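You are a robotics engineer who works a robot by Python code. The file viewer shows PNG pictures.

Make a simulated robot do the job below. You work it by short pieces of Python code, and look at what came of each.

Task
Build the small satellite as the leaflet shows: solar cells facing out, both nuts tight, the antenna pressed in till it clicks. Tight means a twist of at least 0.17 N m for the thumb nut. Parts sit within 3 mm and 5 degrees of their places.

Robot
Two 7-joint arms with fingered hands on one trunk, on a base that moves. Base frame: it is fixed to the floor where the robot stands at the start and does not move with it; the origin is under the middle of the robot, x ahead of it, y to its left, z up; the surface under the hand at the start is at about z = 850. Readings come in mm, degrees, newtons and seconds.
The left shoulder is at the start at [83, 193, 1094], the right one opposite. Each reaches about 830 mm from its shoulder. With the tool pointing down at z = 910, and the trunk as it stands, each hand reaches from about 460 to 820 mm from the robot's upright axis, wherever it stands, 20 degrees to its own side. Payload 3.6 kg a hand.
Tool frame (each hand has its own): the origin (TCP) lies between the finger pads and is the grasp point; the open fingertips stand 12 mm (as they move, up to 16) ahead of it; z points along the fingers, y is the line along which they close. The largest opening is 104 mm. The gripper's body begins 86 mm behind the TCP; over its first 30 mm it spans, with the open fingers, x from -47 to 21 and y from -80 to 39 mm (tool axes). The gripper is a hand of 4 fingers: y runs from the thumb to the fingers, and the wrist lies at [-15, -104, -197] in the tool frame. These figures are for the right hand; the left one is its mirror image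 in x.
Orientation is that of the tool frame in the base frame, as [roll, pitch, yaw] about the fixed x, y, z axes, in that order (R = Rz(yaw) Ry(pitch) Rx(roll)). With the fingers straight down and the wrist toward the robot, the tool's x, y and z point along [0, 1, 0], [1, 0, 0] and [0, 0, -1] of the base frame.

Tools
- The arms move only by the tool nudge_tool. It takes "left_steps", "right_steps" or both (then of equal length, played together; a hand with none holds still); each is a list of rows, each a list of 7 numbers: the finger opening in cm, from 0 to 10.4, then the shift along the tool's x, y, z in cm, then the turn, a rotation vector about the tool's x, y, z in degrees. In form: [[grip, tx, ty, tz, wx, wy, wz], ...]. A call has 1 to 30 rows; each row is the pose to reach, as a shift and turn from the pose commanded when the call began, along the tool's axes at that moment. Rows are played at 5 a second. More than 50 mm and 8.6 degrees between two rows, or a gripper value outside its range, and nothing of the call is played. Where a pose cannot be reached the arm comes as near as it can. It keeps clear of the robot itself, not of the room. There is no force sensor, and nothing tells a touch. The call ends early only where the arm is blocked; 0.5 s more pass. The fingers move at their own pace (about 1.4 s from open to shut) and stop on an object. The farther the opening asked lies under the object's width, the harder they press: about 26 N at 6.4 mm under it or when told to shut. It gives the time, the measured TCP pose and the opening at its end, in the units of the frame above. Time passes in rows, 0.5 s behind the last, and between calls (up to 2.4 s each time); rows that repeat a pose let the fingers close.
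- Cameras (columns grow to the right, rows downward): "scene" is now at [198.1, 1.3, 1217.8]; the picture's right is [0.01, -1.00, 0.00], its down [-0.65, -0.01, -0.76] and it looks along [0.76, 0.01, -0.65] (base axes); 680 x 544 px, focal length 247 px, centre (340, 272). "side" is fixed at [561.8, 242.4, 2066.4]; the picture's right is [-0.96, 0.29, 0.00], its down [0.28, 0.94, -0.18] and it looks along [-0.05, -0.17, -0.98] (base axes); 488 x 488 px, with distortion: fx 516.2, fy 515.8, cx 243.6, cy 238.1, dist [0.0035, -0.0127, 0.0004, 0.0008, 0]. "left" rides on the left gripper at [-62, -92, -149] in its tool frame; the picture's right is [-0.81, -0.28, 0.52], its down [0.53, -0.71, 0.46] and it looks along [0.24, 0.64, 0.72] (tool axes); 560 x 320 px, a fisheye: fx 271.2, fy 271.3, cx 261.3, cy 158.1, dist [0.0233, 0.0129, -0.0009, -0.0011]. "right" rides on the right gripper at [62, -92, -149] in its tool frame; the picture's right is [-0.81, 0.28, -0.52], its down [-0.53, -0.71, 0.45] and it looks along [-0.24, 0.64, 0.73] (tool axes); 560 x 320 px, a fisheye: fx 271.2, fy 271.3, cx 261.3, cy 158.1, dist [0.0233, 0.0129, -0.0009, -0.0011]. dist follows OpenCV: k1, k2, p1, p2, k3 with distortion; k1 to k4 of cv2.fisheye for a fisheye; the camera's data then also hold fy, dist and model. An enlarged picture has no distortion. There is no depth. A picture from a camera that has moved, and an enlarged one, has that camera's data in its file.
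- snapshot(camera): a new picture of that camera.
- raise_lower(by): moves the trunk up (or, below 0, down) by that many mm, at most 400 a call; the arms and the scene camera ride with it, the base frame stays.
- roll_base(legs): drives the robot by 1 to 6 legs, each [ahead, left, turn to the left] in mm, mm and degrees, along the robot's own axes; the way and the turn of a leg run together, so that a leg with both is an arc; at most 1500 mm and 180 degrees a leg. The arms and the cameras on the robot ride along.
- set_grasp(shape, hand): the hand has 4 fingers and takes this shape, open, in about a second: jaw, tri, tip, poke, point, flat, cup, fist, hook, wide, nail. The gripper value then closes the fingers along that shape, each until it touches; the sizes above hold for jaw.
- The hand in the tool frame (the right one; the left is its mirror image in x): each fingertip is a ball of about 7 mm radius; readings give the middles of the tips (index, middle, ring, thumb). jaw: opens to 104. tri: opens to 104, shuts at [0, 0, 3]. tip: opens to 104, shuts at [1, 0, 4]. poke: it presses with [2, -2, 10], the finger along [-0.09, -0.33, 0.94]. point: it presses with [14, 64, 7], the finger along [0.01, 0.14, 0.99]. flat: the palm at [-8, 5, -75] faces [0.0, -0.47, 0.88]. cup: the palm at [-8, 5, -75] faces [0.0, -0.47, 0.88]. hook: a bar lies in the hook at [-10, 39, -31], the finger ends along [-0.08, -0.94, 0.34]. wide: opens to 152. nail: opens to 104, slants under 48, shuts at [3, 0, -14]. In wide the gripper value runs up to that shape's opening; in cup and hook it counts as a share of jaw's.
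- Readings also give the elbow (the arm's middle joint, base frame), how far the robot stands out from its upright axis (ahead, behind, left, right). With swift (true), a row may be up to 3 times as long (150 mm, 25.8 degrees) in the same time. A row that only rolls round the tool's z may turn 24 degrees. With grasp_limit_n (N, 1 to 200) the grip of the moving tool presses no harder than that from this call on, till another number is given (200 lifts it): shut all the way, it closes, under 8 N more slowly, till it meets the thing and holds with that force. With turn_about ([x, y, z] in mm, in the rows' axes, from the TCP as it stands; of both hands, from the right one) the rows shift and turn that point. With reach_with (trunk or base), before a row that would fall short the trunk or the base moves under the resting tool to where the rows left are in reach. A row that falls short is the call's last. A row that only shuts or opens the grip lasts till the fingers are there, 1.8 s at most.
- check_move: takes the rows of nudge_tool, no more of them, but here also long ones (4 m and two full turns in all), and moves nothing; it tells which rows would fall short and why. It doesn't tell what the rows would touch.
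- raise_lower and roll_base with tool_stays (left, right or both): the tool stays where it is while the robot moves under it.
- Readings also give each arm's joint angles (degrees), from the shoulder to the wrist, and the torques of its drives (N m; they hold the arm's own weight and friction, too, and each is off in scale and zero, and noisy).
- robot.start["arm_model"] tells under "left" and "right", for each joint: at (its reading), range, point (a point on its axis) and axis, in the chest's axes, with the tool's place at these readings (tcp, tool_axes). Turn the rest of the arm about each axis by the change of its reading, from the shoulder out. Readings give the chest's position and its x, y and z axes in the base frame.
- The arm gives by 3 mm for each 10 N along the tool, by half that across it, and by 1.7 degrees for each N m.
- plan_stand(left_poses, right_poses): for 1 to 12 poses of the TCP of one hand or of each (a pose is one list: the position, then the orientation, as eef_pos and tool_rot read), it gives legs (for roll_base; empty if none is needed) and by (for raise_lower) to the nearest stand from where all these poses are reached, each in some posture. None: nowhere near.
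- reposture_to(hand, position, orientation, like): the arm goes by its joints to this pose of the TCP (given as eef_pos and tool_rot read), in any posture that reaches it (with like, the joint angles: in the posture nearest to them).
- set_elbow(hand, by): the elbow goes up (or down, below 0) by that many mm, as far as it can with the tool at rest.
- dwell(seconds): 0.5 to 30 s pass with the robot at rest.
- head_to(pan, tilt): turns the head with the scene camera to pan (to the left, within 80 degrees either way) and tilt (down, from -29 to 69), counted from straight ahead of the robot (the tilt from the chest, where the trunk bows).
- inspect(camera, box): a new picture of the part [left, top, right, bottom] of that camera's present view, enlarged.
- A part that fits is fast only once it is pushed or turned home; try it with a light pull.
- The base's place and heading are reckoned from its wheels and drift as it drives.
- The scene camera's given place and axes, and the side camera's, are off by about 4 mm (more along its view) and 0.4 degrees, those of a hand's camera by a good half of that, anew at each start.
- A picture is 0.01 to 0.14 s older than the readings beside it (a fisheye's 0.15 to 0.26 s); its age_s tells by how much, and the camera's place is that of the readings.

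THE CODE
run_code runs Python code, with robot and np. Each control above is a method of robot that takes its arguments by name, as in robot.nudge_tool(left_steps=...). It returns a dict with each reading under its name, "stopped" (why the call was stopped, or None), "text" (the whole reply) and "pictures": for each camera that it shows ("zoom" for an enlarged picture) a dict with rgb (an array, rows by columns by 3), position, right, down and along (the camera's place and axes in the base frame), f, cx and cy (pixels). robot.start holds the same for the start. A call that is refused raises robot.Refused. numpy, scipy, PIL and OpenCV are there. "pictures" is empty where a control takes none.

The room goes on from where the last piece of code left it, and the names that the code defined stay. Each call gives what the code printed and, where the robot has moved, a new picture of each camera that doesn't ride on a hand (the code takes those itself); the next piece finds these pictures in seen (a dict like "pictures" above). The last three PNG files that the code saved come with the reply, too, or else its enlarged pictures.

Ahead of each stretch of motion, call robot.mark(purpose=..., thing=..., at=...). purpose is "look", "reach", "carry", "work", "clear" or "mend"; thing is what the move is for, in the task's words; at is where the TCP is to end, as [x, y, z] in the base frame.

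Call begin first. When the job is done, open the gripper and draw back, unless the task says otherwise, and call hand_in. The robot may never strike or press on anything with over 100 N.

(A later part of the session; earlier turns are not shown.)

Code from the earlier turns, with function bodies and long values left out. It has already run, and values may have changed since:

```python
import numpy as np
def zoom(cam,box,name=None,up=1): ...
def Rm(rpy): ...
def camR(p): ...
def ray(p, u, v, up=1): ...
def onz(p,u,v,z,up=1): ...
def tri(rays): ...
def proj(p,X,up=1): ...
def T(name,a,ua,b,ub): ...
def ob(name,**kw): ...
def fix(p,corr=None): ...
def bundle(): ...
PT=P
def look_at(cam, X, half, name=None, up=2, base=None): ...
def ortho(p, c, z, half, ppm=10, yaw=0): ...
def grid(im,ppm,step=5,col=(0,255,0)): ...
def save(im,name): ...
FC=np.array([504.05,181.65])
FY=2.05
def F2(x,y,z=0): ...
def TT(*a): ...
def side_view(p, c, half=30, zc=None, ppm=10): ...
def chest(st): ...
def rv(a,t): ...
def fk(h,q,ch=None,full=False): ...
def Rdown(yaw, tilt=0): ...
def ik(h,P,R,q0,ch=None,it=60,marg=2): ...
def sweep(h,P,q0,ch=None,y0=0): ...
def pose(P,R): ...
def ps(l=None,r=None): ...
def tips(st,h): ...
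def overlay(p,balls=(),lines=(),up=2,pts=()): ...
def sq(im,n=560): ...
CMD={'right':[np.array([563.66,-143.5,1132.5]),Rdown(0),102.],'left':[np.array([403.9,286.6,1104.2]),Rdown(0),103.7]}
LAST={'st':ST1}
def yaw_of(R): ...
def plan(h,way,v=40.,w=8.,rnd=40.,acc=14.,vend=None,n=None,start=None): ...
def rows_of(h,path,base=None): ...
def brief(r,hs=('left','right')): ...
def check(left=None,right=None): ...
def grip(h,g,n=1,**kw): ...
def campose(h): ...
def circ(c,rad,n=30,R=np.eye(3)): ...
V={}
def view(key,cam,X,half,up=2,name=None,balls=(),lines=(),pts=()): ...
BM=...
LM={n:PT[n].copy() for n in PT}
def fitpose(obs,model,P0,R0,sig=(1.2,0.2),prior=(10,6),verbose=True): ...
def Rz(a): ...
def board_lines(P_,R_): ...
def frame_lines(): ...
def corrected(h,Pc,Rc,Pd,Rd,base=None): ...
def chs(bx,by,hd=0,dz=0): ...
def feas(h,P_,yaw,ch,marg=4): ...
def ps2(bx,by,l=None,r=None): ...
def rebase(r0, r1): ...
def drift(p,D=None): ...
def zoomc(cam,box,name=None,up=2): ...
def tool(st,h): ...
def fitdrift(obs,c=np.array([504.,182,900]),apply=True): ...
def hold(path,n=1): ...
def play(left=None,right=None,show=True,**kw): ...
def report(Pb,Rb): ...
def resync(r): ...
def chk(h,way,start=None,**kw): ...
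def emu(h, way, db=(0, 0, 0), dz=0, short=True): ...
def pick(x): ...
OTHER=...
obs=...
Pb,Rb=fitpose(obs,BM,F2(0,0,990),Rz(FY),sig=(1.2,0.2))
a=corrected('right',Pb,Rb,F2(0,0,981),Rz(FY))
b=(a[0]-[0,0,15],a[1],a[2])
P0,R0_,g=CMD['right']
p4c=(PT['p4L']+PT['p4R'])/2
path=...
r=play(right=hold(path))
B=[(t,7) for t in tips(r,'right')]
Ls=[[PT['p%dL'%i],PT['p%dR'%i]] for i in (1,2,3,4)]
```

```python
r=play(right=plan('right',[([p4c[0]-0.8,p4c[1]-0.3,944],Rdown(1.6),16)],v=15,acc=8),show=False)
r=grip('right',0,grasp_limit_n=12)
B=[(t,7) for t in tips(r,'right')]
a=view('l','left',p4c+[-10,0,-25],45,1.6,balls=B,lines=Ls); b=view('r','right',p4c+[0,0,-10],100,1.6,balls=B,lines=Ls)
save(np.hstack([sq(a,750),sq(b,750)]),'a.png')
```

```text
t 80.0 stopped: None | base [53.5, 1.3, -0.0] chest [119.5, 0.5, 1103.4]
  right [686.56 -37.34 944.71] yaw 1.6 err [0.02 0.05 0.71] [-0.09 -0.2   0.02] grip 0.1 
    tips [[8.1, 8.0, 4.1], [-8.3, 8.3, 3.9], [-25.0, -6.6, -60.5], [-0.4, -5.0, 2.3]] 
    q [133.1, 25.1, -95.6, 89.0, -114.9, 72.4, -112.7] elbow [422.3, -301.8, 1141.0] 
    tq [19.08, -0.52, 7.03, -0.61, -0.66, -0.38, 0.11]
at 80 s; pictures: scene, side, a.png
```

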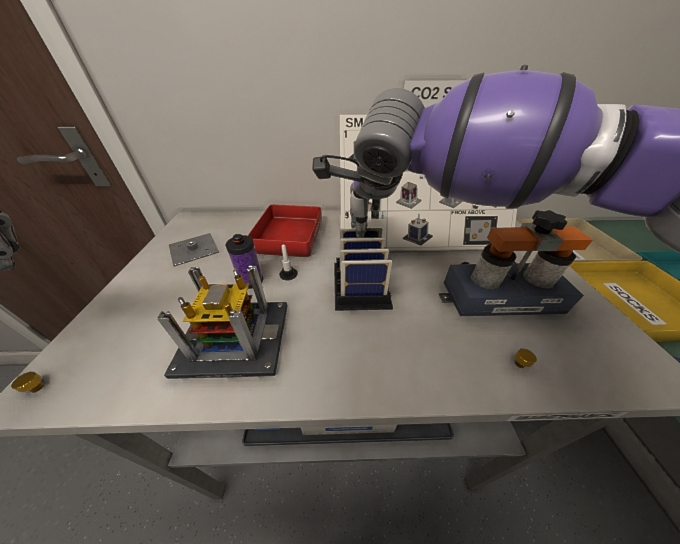

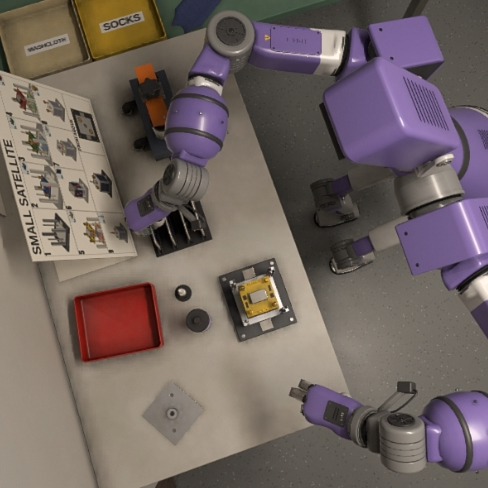

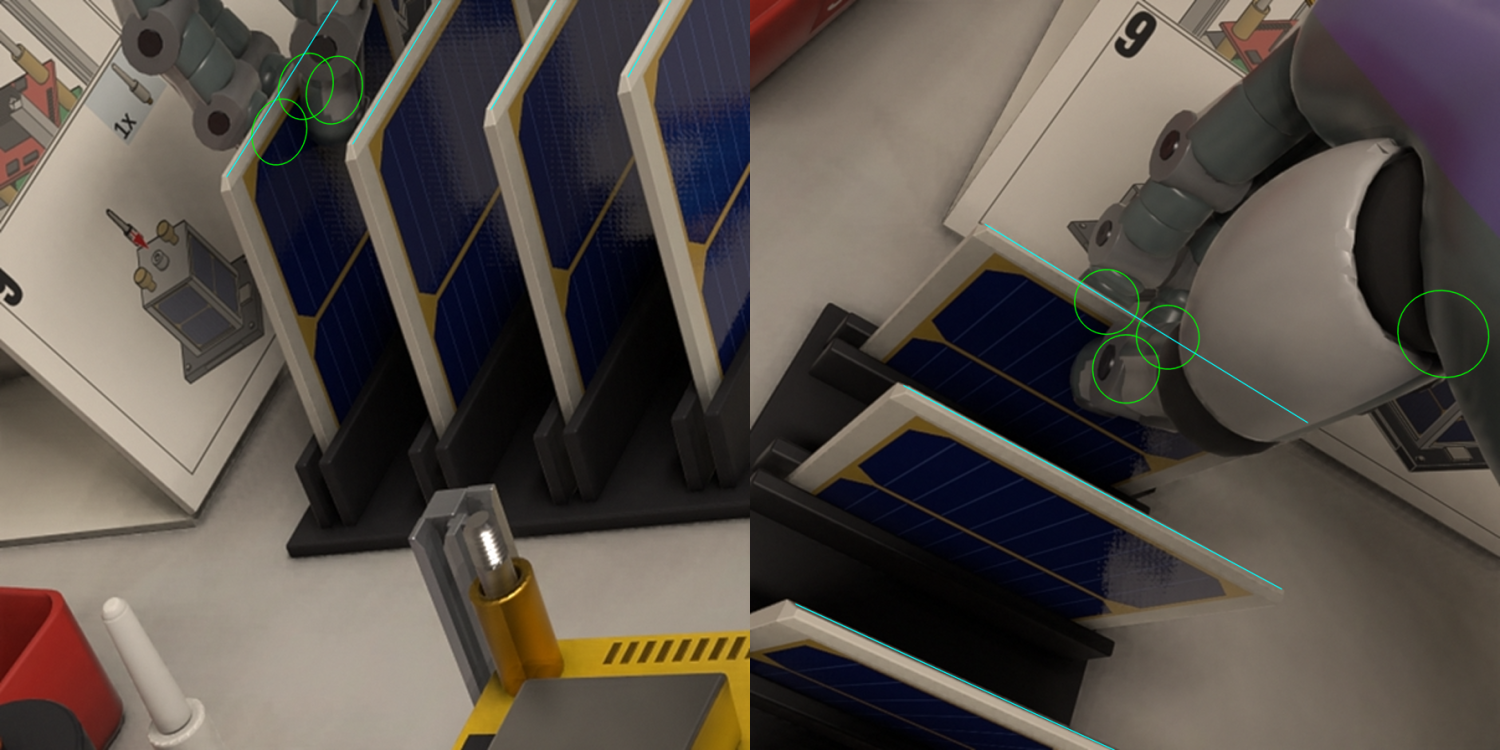

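```python
robot.mark(purpose='carry',thing='solar panel for the near face',at=[458,180,958])
P0,R0_,g=CMD['right']
r=play(right=hold(plan('right',[(P0+[0,0,36],R0_,0)],v=8,acc=4)))
PM={'TL':(0,41.3,0),'TR':(0,-41.3,0),'BL':(0,41.3,-100),'BR':(0,-41.3,-100)}
def panel_lines(P_,R_): return [P_+np.array([PM[n] for n in ('TL','TR','BR','BL','TL')])@R_.T]
Lp=panel_lines(p4c+[0,0,36],Rz(1.6))
view('l','left',p4c+[-10,0,-10],45,1.6,'a.png',lines=Lp); view('r','right',p4c+[0,0,10],100,1.6,'b.png',lines=Lp);
```

```text
t 81.8 stopped: None | base [53.5, 1.3, -0.0] chest [119.0, 0.5, 1108.5]
  right [685.46 -36.64 981.41] yaw 1.6 err [-1.08  0.75  1.41] [-0.09 -0.2   0.02] grip 0.1 
    tips [[8.8, 6.5, 4.5], [-8.3, 8.3, 3.9], [-25.2, -5.2, -66.0], [0.3, -4.9, 3.5]] 
    q [136.1, 24.6, -94.3, 87.5, -111.3, 74.4, -115.1] elbow [420.0, -296.7, 1165.0] 
    tq [20.1, -1.13, 7.0, -0.93, -0.6, -0.33, 0.15]
at 82 s; pictures: scene, side, a.png, b.png
```

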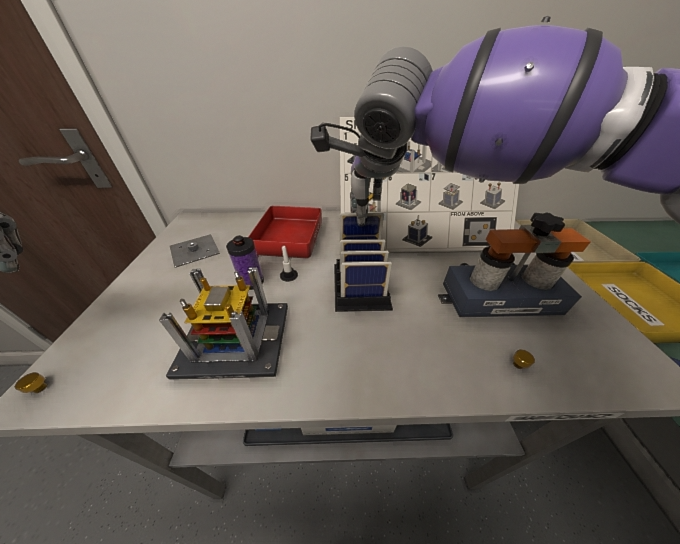

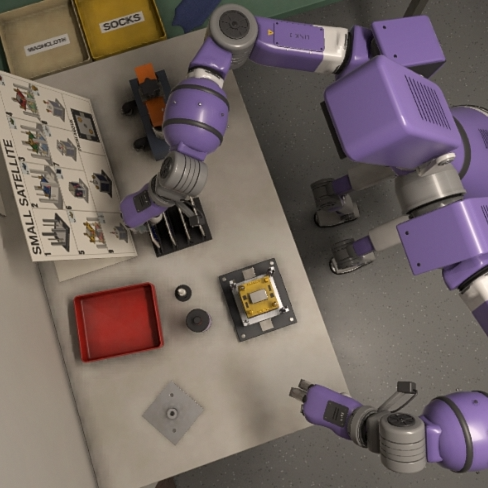

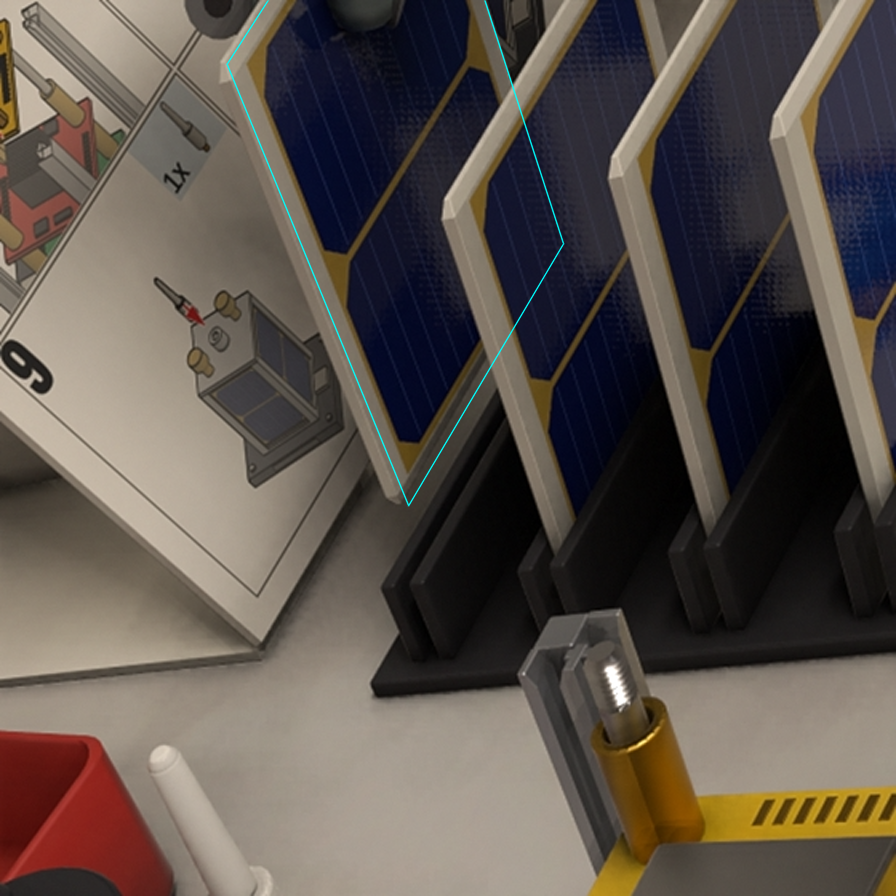

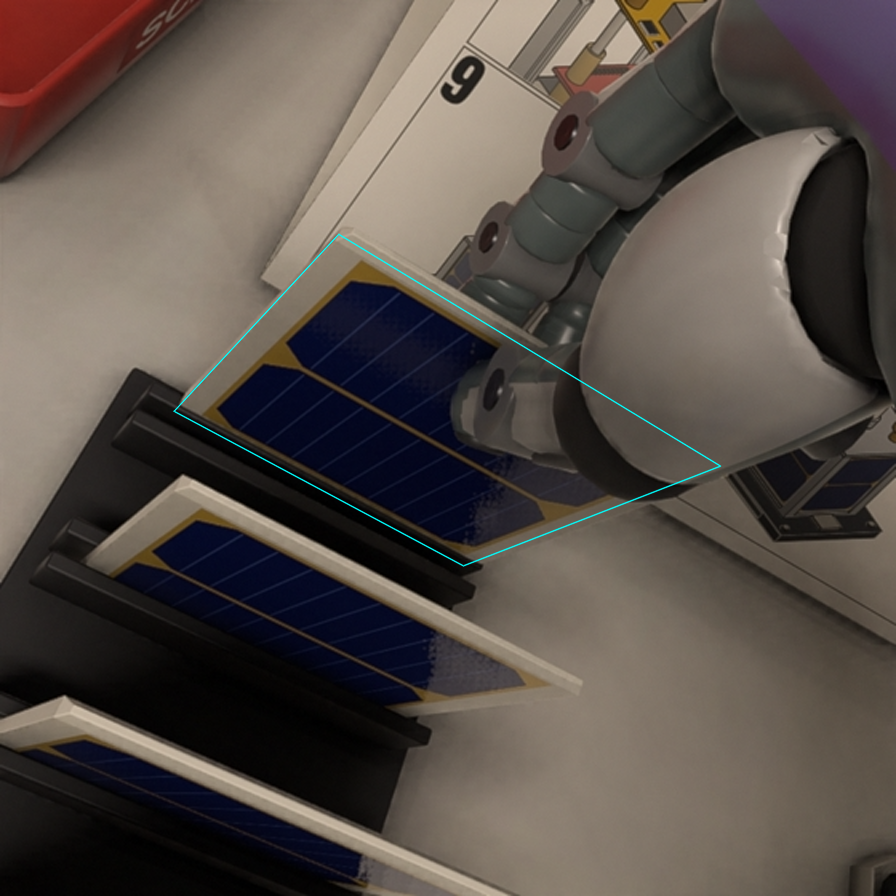

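```python
path=plan('right',[([686.5,-37.4,1075],R0_,0),([480,40,1080],Rdown(2),0),([455.5,179.7,1080],Rdown(FY),0),([455.5,179.7,1066],Rdown(FY),0)],rnd=45,v=35,acc=10)
ck=check(right=path)
if ck['text'].startswith('every'):
    r=play(right=hold(path))
    c=F2(-46,0,1005)
    view('l','left',c,80,2,'a.png'); view('s','scene',c,75,1.6,'b.png'); view('r','right',c,100,2,'c.png')
```

```text
every row is in reach
right fingertips at the last pose, as now bent (base frame): [[462.0, 189.0, 1063.0], [463.0, 172.0, 1063.0], [451.0, 154.0, 1132.0], [450.0, 180.0, 1064.0]]
t 85.6 stopped: None | base [53.5, 1.2, -0.0] chest [118.5, -0.2, 1105.1]
  right [ 453.8   179.39 1065.91] yaw 2.0 err [-1.7  -0.31 -0.09] [-0.1  -0.   -0.03] grip 0.1 
    tips [[9.0, 8.3, 4.8], [-8.3, 8.3, 3.9], [-24.6, -4.2, -65.4], [0.3, -4.9, 3.5]] 
    q [154.8, -7.5, -84.7, 95.3, -94.8, 95.2, -79.6] elbow [395.6, -126.7, 1262.1] 
    tq [13.01, 4.72, 5.7, -2.35, -0.84, -0.08, 0.11]
at 86 s; pictures: scene, side, a.png, b.png, c.png
```

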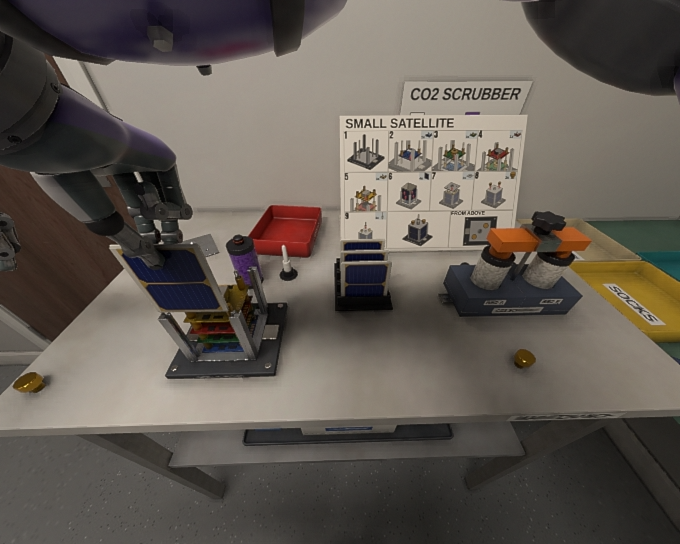

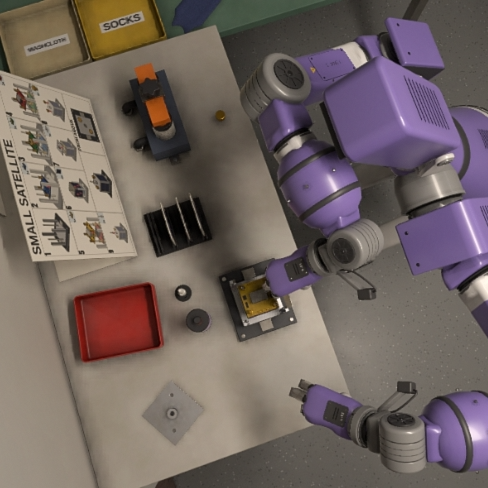

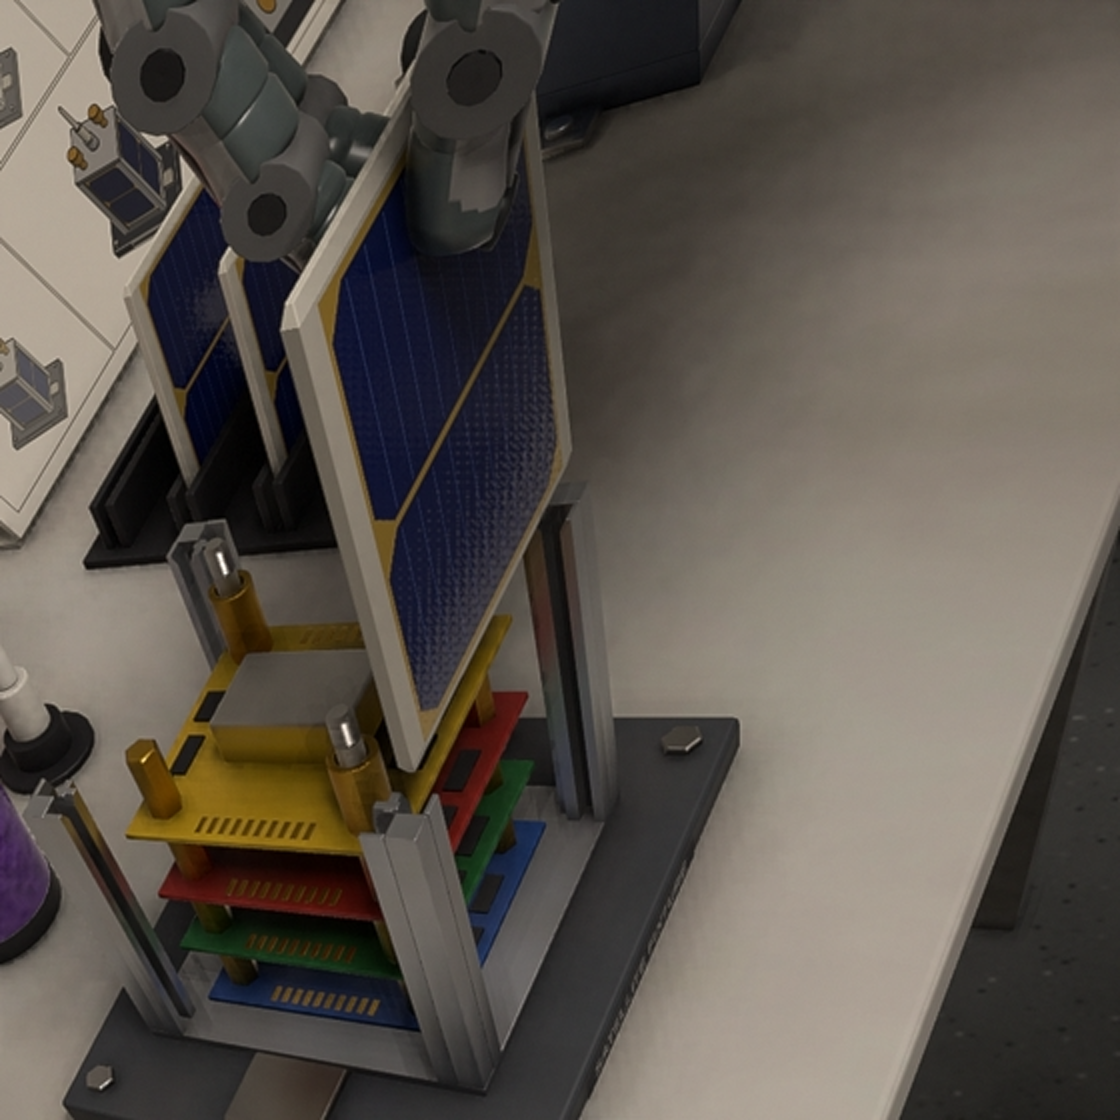

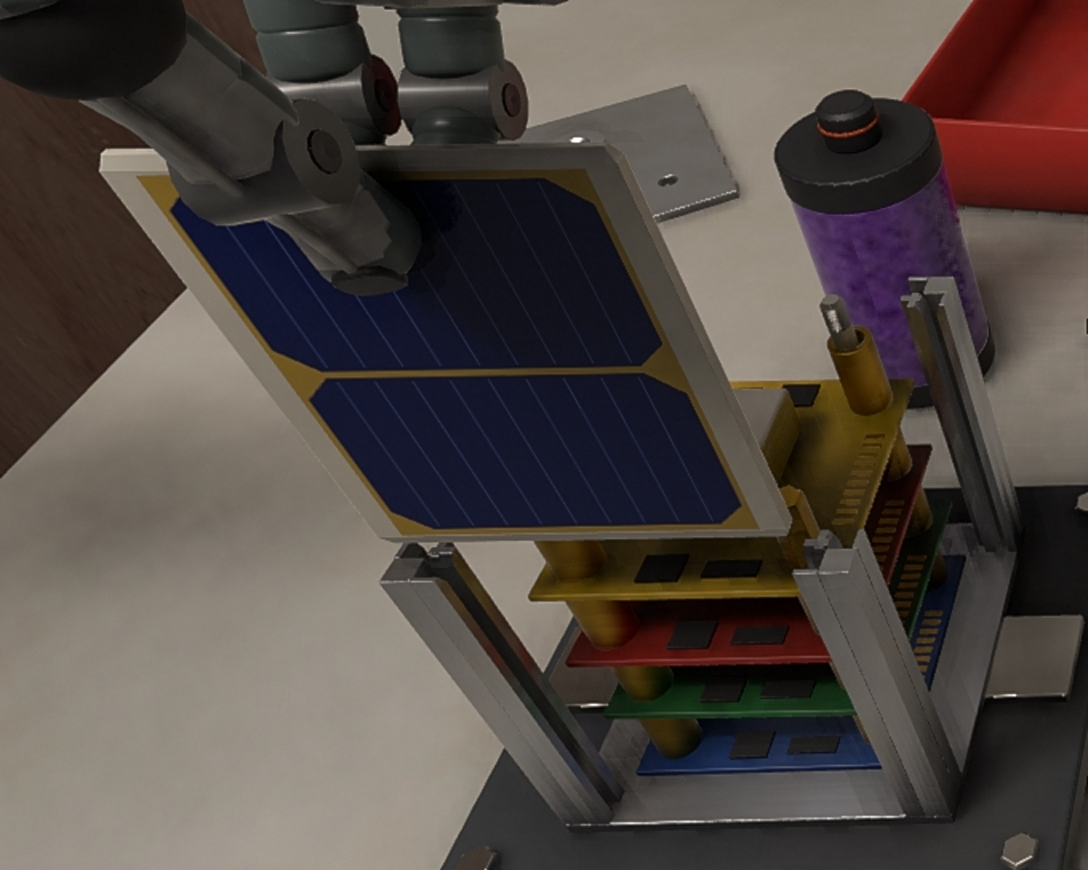

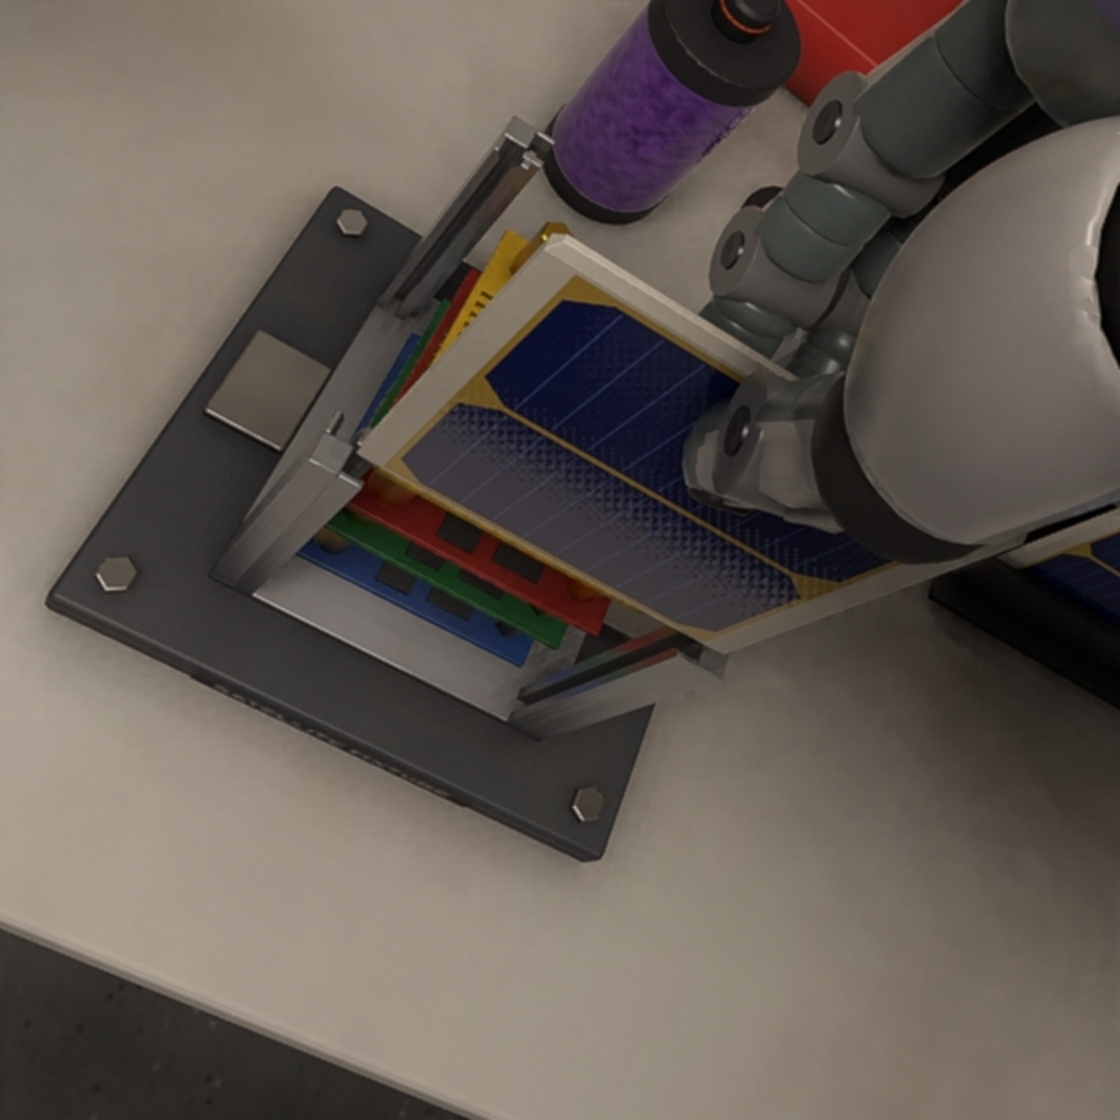

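```python
lm={'l':{'railNL':(405,826),'railNR':(570,491),'railFL':(42,805),'railFR':(192,533),'boltNR':(682,738),'boltFL':(100,1076),'rodNL':(341,710)},
 's':{'railNL':(401,571),'railNR':(838,562),'railFR':(937,285),'boltNR':(1020,849),'rodFR':(830,301)},
 'r':{'railNL':(332,453),'railNR':(710,663),'railFL':(520,131),'boltNL':(116,573),'boltNR':(587,804),'boltFL':(350,222)}}
fitpose(lm,{},F2(0,0,990),Rz(0))
def toF(X): return np.r_[Rz(-FY)[:2,:2]@(X[:2]-FC),X[2]]
feat={'TL':{'l':(297,330),'s':(103,168),'r':(553,254)},'BL':{'l':(415,766),'s':(386,538),'r':(359,455)},'BR':{'l':(570,452),'s':(789,531),'r':(721,652)},
 'gTL':{'s':(137,176),'r':(578,276),'l':(319,305)},'gBL':{'l':(424,741),'s':(402,535),'r':(381,468)},'gBR':{'s':(757,529),'r':(704,643)}}
for n,o in feat.items():
    X,e=tri([ray(V[k+'*'],*uv,V[k]['up']) for k,uv in o.items()]); print(n,toF(X),e)
```

```text
pose [504.05 181.65 990.  ] rpy [0. 0. 0.] sd [10. 10. 10.  6.  6.  6.] rms px 1.97
  view l shift(world) [-1.61  1.47  1.2 ] rot [ 0.02  0.06 -0.07]
  view s shift(world) [-0.08 -0.21  0.2 ] rot [-0.02  0.02  0.05]
  view r shift(world) [-1.72  1.54  2.74] rot [ 0.14 -0.05 -0.14]
  big: [('r', 'railNR', array([ 3.3, -3.3]))]
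TL [ -49.3    43.04 1072.17] [0.62, 0.51, 0.78]
BL [-49.18  42.68 977.65] [0.02, 0.36, 0.34]
BR [-50.07 -41.55 978.54] [0.19, 0.12, 0.16]
gTL [ -50.08   37.88 1071.41] [0.23, 0.25, 0.13]
gBL [-49.9   38.06 979.53] [0.35, 0.2, 0.53]
gBR [-51.43 -36.18 981.14] [0.22, 0.22]
at 86 s; pictures: none, as the robot has not moved
```

```python
PM={'TL':(-1.5,42.15,96.2),'TR':(-1.5,-42.15,96.2),'BL':(-1.5,42.15,1.7),'BR':(-1.5,-42.15,1.7)}
def panel_lines(P_,R_): return [P_+np.array([PM[n] for n in ('TL','TR','BR','BL','TL')])@R_.T]
obs={k:dict(lm[k]) for k in lm}
for n in ('TL','BL','BR'):
    for k,uv in feat[n].items(): obs[k][n]=uv
obs['s']['TR']=(612,161)
Pp,Rp=fitpose(obs,PM,F2(-46,0,976),Rz(FY)); print(toF(Pp))
a=corrected('right',Pp,Rp,F2(-45.85,0,969),Rz(FY)); b=(a[0]-[0,0,17],a[1],a[2])
r=play(right=hold(plan('right',[a,b],v=5,acc=4,rnd=3)))
c=F2(-46,0,985); Lp=panel_lines(F2(-45.85,0,952),Rz(FY))
a=view('l','left',c,70,1.6,lines=Lp); b=view('s','scene',c,62,1.6,lines=Lp)
save(np.hstack([sq(a,750),sq(b,750)]),'a.png')
```

```text
pose [456.01 180.48 976.38] rpy [-0.47 -0.18  1.34] sd [0.23 0.21 0.26 0.14 0.18 0.21] rms px 1.89
  view l shift(world) [-1.9   1.34  1.7 ] rot [-0.02  0.02 -0.01]
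  view s shift(world) [ 0.23 -0.88  0.13] rot [-0.04 -0.08  0.03]
  view r shift(world) [-1.35  3.03  2.84] rot [-0.01  0.11 -0.23]
  big: [('r', 'railNR', array([ 3.9, -2.2]))]
[-48.05   0.55 976.38]
t 87.1 stopped: None | base [53.5, 1.2, -0.0] chest [118.4, -0.2, 1105.1]
  right [ 457.1   179.   1041.81] yaw 2.6 err [-0.94  0.5   0.2 ] [ 0.04 -0.28 -0.14] grip 0.1 
    tips [[9.0, 8.3, 4.8], [-8.3, 8.3, 3.9], [-24.6, -4.2, -65.4], [0.3, -4.9, 3.5]] 
    q [152.5, -6.7, -86.7, 98.4, -97.2, 93.2, -77.4] elbow [400.7, -128.6, 1248.9] 
    tq [13.47, 3.37, 5.77, -2.55, -0.8, 0.0, 0.11]
at 87 s; pictures: scene, side, a.png
```

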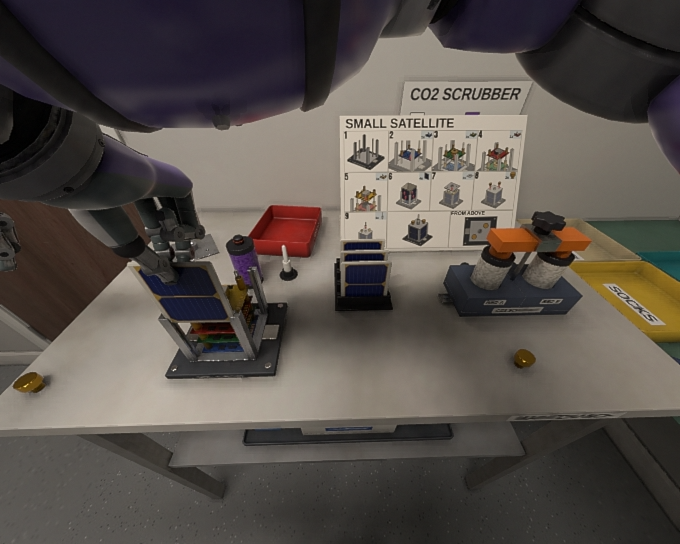

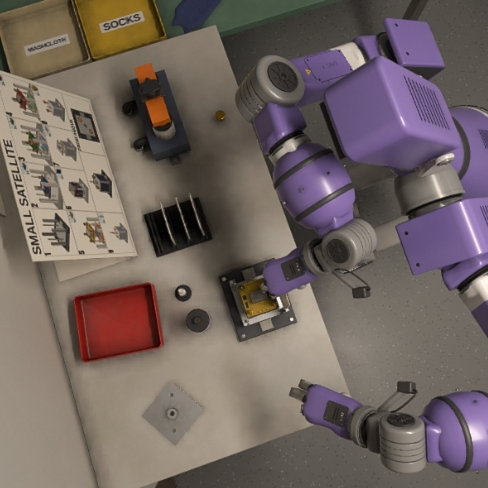

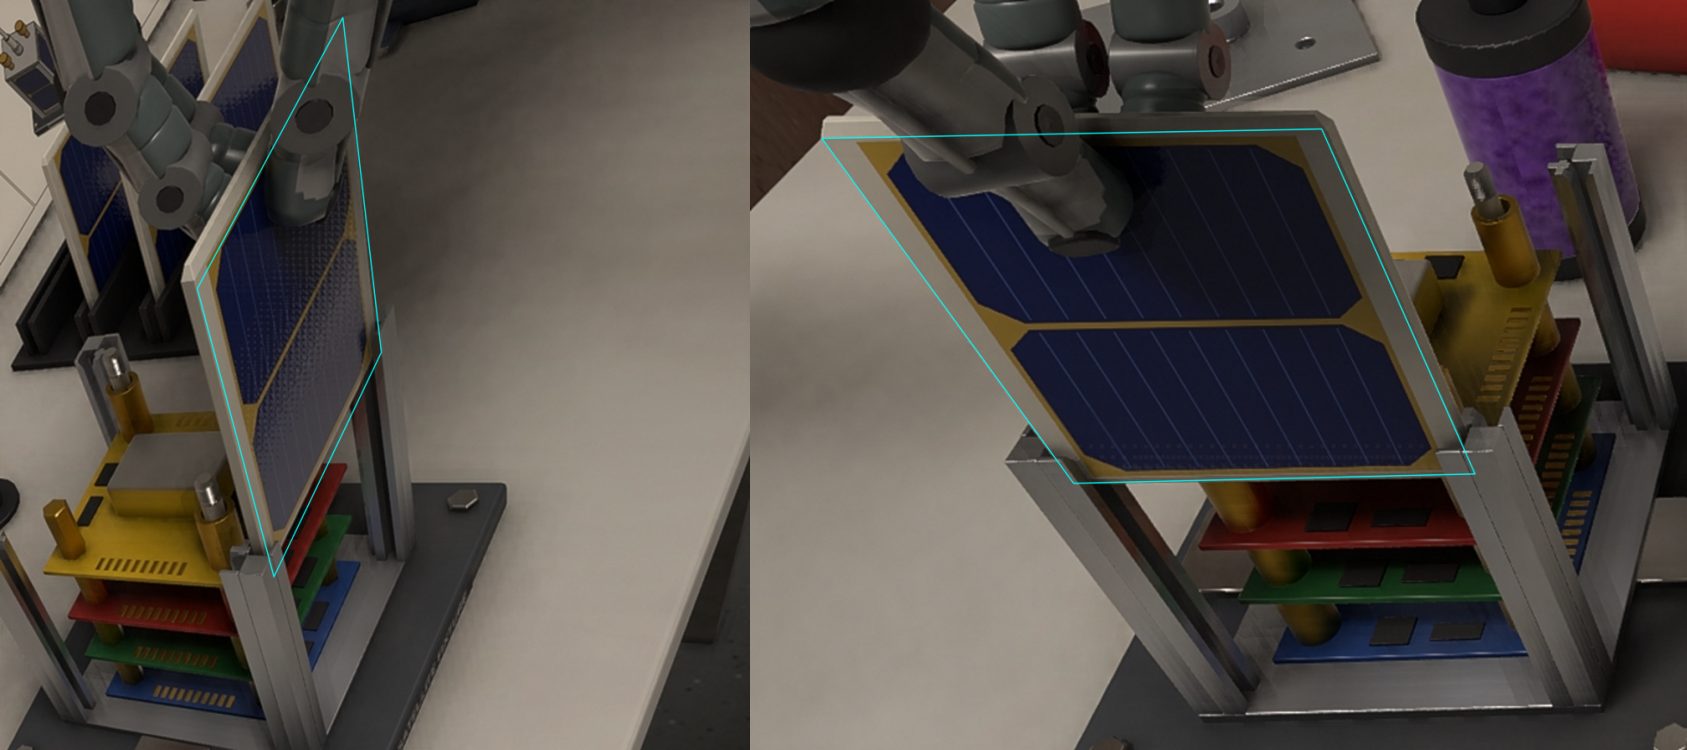

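```python
P0,R0_,g=CMD['right']
r=play(right=plan('right',[(P0+[0,0,-79],R0_,0)],v=14,acc=5))
view('l','left',F2(-46,0,950),55,1.3,'b.png')
robot.mark(purpose='clear',thing='solar panel for the near face',at=[500,-230,1070])
P0,R0_,g=CMD['right']
path=[(P0,R0_,13)]+plan('right',[(P0+[0,0,70],R0_,13),([470,40,1060],Rdown(5),25),([500,-230,1070],Rdown(15),40)],start=(P0,R0_,13))
r=play(right=path)
view('s','scene',F2(-20,0,930),62,1.3,'a.png',lines=panel_lines(F2(-45.85,0,863.6),Rz(FY)));
```

```text
t 89.0 stopped: None | base [53.5, 1.3, -0.0] chest [118.7, -0.3, 1104.9]
  right [457.1  179.3  963.01] yaw 2.6 err [-0.94  0.8   0.4 ] [-0.06 -0.28 -0.14] grip 0.1 
    tips [[9.0, 8.3, 4.8], [-8.3, 8.3, 3.9], [-24.6, -4.2, -65.4], [0.3, -4.9, 3.5]] 
    q [144.4, -8.0, -93.2, 103.6, -106.1, 90.8, -70.2] elbow [419.8, -120.2, 1203.3] 
    tq [14.23, 2.48, 6.23, -1.48, -0.81, 0.05, 0.13]
t 93.5 stopped: None | base [53.5, 1.3, -0.0] chest [117.8, 0.7, 1106.1]
  right [ 498.52 -229.49 1070.41] yaw 15.0 err [-1.48  0.51  0.41] [ 0.01 -0.41  0.02] grip 39.5 
    tips [[8.5, 27.0, 3.7], [-8.8, 27.0, 4.4], [-24.2, -7.1, -54.7], [-0.5, -28.6, 2.4]] 
    q [143.0, 72.6, -75.4, 125.8, -89.0, 84.9, -139.9] elbow [242.9, -483.0, 1143.7] 
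    tq [9.94, -3.36, 5.61, -1.8, -0.5, -0.46, 0.03]
at 94 s; pictures: scene, side, b.png, a.png
```

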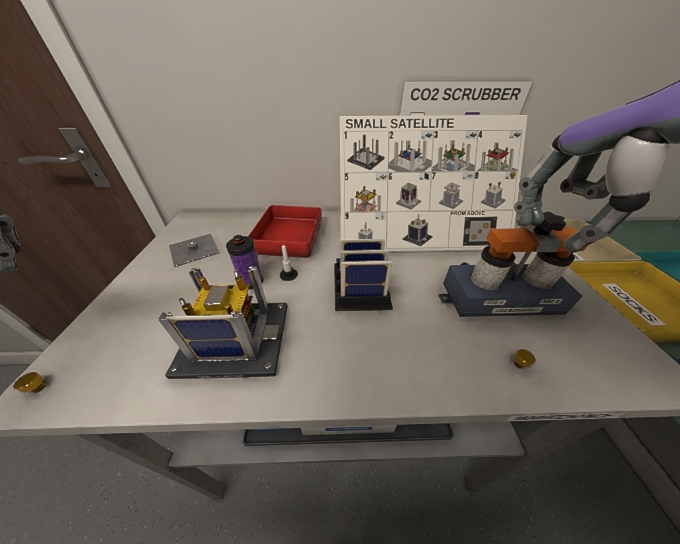

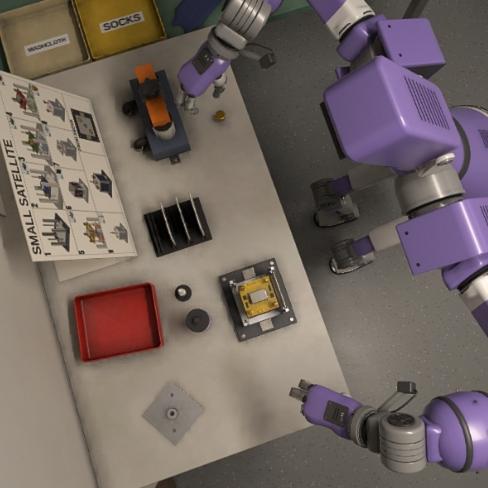

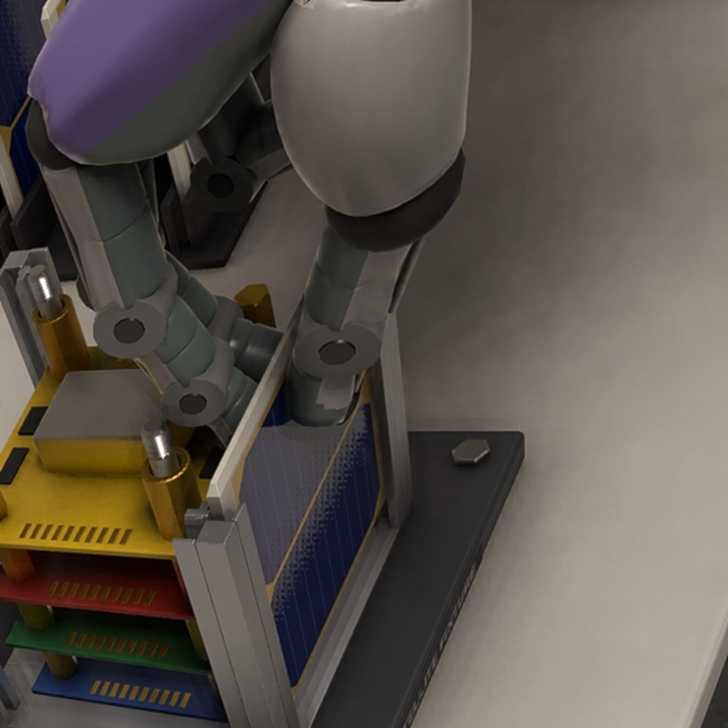

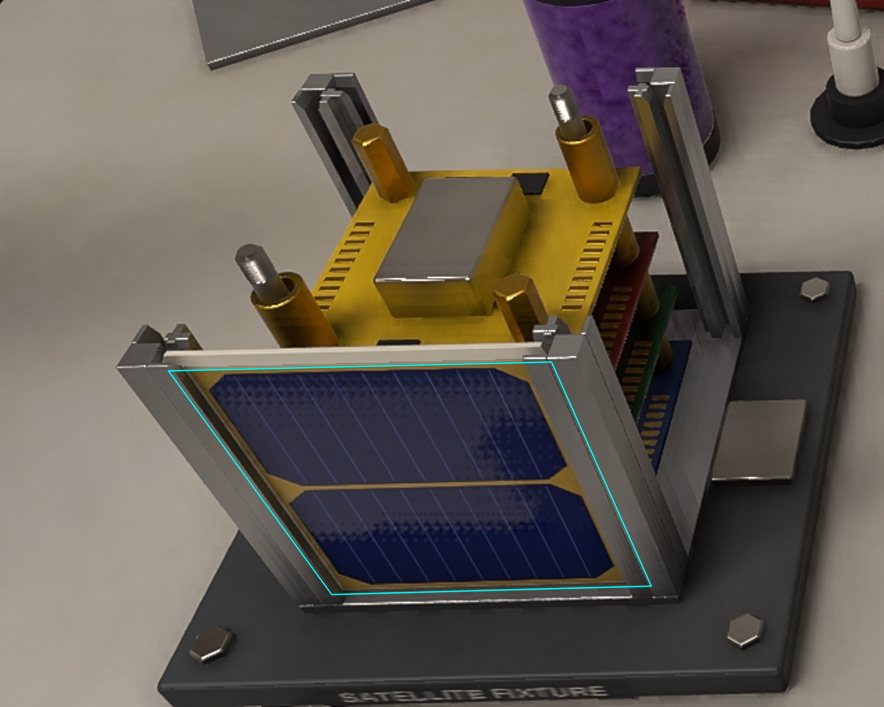

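```python
def pk(x): return [([x,-39,1010],2),([x,-39,944],2),([x,-39,1075],2)]
seqs={'right':[([600,100,1060],-10)]+pk(651)+[([540,70,1078],50),([506,136,1078],92),([506,136,962],92),([506,136,1040],92),([560,40,1030],40),([616,-39,1010],2)],
'left':[([600,100,1060],-10)]+pk(616)+[([560,130,1082],-45),([502,227,1082],-88),([502,227,962],-88),([502,227,1040],-88),([570,80,1030],-30),([584,-39,1010],2)],
'far':[([600,100,1060],-10)]+pk(584)+[([580,70,1080],-60),([560,150,1080],-120),([550,183,1080],-178),([550,183,962],-178),([550,183,1040],-178),([620,280,1040],-90),([761,370,1000],-10)]}
for db in ((0,0,-20),(10,0,-22),(20,0,-18),(0,0,-25)):
    print(db,{f:emu('left',w,db) for f,w in seqs.items()},{k:emu(*OTHER[k],db) for k in ('lid','lid2','turnFR','ant')})
```

```text
(0, 0, -20) {'right': 'ok', 'left': 'ok', 'far': 'ok'} {'lid': 'r4 j4 7.0/1.0', 'lid2': 'ok', 'turnFR': 'ok', 'ant': 'ok'}
(10, 0, -22) {'right': 'ok', 'left': 'ok', 'far': 'ok'} {'lid': 'r4 j4 21.0/4.0', 'lid2': 'ok', 'turnFR': 'r3 j4 4.0/56.0', 'ant': 'ok'}
(20, 0, -18) {'right': 'ok', 'left': 'ok', 'far': 'ok'} {'lid': 'r4 j4 24.0/4.0', 'lid2': 'ok', 'turnFR': 'r3 j4 2.0/57.0', 'ant': 'ok'}
(0, 0, -25) {'right': 'ok', 'left': 'ok', 'far': 'ok'} {'lid': 'r4 j4 18.0/3.0', 'lid2': 'ok', 'turnFR': 'r3 j4 2.0/57.0', 'ant': 'ok'}
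at 94 s; pictures: scene, side
```

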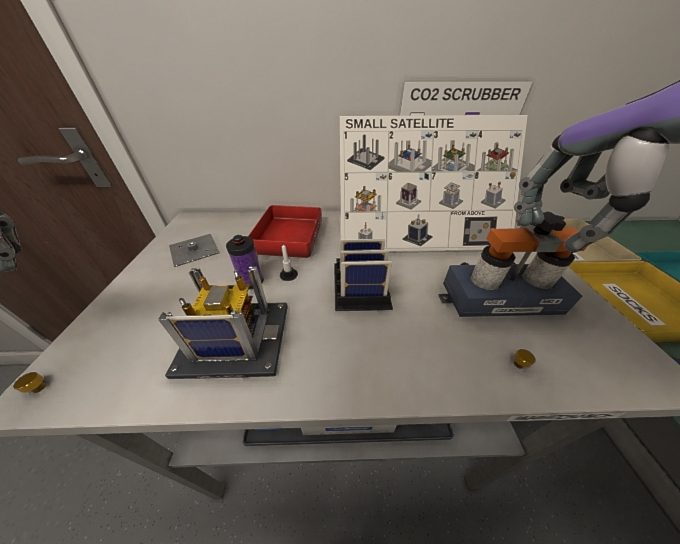

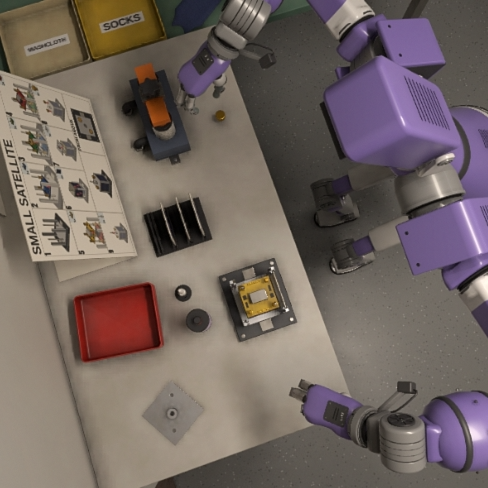

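```python
robot.mark(purpose='reach',thing='solar panel for the right face',at=[651,-38,944])
r=robot.roll_base(legs=[[0,0,-20]]); print(r['stopped'])
r=robot.head_to(pan=36,tilt=40.8); LAST['st']=r
resync(r); brief(r); print(r['head pan, tilt'])
V['s1']=zoomc('scene',[170,170,560,420],'a.png',1.6)
print({n:proj(V['s1'],LM[n],1.6)[0].round() for n in ['boltNL','boltNR','boltFR','rodNL','rodFR','lidB','antTip','p1L','p1R','p3L','p3R']})
```

```text
None
t 96.5 stopped: None | base [53.3, 1.9, -20.1] chest [115.0, -22.3, 1106.1]
  left [ 564.88  237.23 1041.41] yaw -55.5 err [-0.43 -0.01  0.49] [-0.   -0.02 -0.04] grip 42.1 
    tips [[-8.1, 27.6, 3.4], [9.3, 28.2, 3.8], [25.4, -7.3, -55.2], [-0.2, -28.8, 3.5]] 
    q [75.5, 109.9, -28.6, 109.7, 125.7, -65.9, -27.9] elbow [258.4, 446.4, 1179.0] 
    tq [3.58, 9.15, 7.74, -1.4, 0.39, 0.64, 0.05]
  right [ 392.16 -369.32 1070.91] yaw -5.2 err [ 0.04 -0.24  0.19] [ 0.01 -0.03 -0.03] grip 39.7 
    tips [[8.5, 27.0, 3.7], [-8.8, 27.0, 4.4], [-24.2, -7.1, -54.7], [-0.5, -28.6, 2.4]] 
    q [143.0, 72.6, -75.4, 125.8, -89.0, 85.0, -139.9] elbow [69.4, -518.0, 1143.3] 
    tq [10.37, -3.67, 5.71, -1.74, -0.48, -0.61, 0.09]
[35.9, 40.8]
{'boltNL': array([145., 528.]), 'boltNR': array([360., 574.]), 'boltFR': array([419., 429.]), 'rodNL': array([186., 363.]), 'rodFR': array([322., 318.]), 'lidB': array([237., 240.]), 'antTip': array([456., 277.]), 'p1L': array([601., 342.]), 'p1R': array([745., 362.]), 'p3L': array([611., 281.]), 'p3R': array([739., 298.])}
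at 96 s; pictures: scene, side, a.png
```

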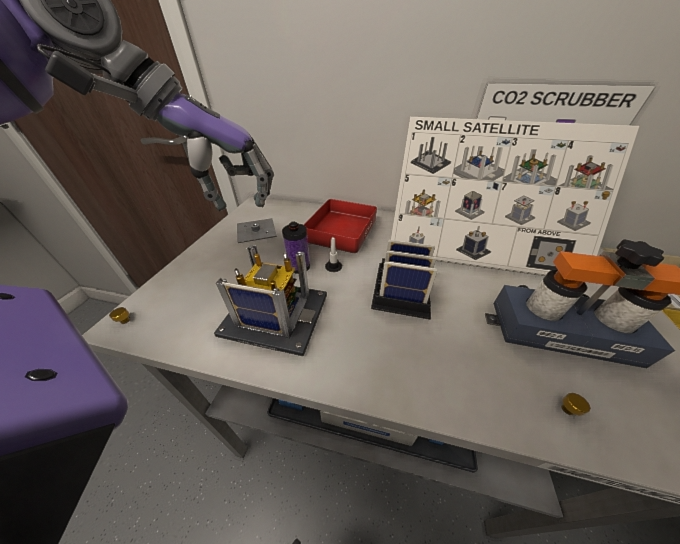

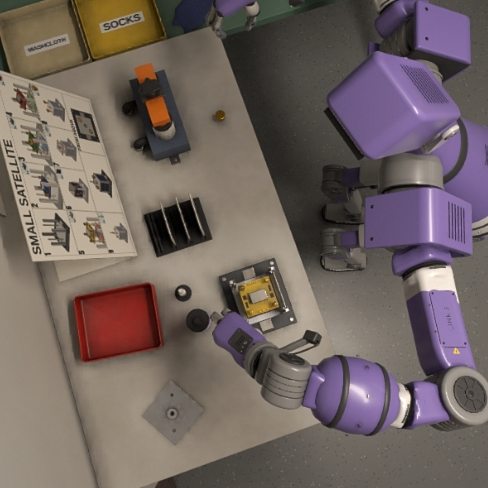

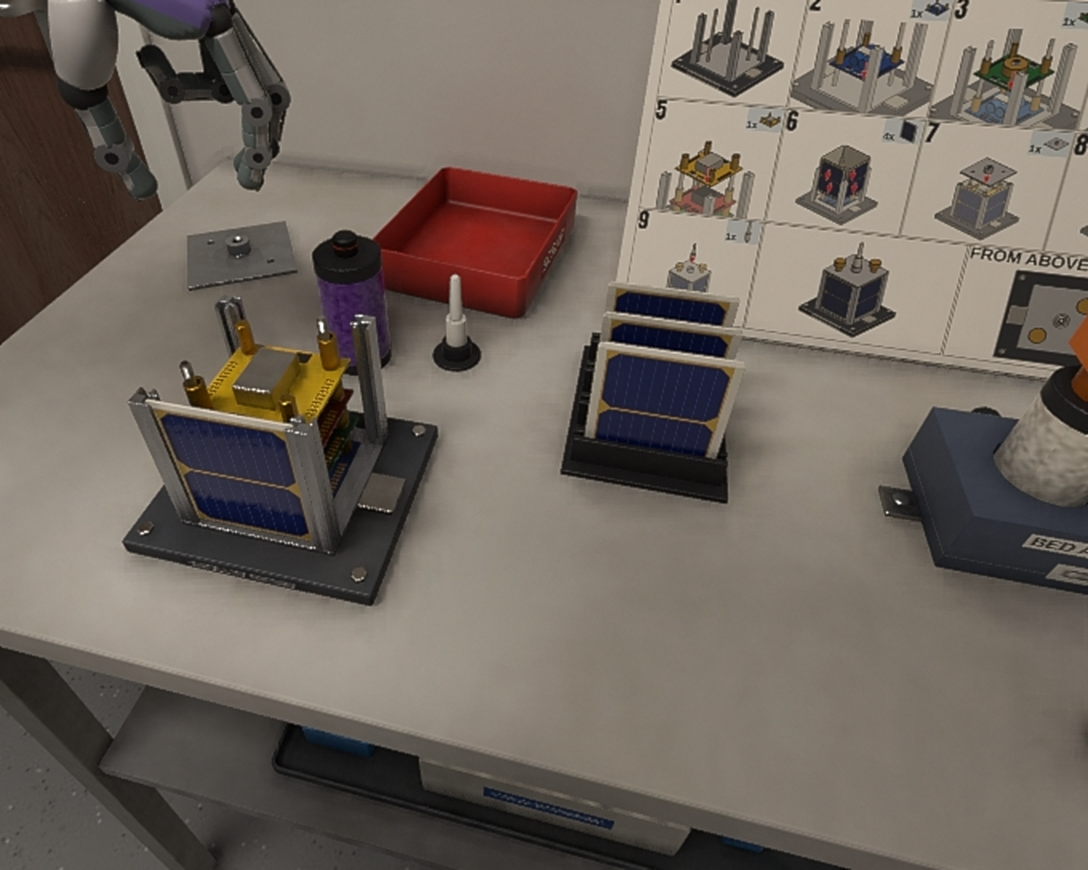

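```python
names=['boltNL','boltNR','boltFR','boltFL','rodNL','rodFR','railNL','railNR','railFR','railFL','antTip','p1L','p1R','p2L','p2R','p3L','p3R']
view('l','left',[560,110,930],125,2,'a.png',pts=[LM[n] for n in names])
view('s','scene',[540,90,930],118,1.6,'b.png',pts=[LM[n] for n in names])
for k in 'ls': print(k,{n:tuple(proj(V[k],LM[n],V[k]['up'])[0].round().astype(int).tolist()) for n in names})
p=look_at('side',[617,-39,952],30); save(grid(ortho(p,[617,-39],952,50,8,0),8),'c.png')
```

```text
l {'boltNL': (911, 1152), 'boltNR': (857, 678), 'boltFR': (483, 697), 'boltFL': (455, 1071), 'rodNL': (723, 849), 'rodFR': (479, 645), 'railNL': (850, 968), 'railNR': (811, 570), 'railFR': (427, 611), 'railFL': (393, 926), 'antTip': (190, 639), 'p1L': (406, 329), 'p1R': (425, 186), 'p2L': (329, 350), 'p2R': (356, 212), 'p3L': (252, 372), 'p3R': (283, 239)}
s {'boltNL': (157, 620), 'boltNR': (441, 681), 'boltFR': (520, 490), 'boltFL': (281, 449), 'rodNL': (211, 403), 'rodFR': (391, 343), 'railNL': (146, 450), 'railNR': (368, 489), 'railFR': (453, 344), 'railFL': (265, 317), 'antTip': (567, 288), 'p1L': (760, 375), 'p1R': (950, 401), 'p2L': (767, 334), 'p2R': (946, 360), 'p3L': (773, 294), 'p3R': (942, 316)}
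at 96 s; pictures: a.png, b.png, c.png
```

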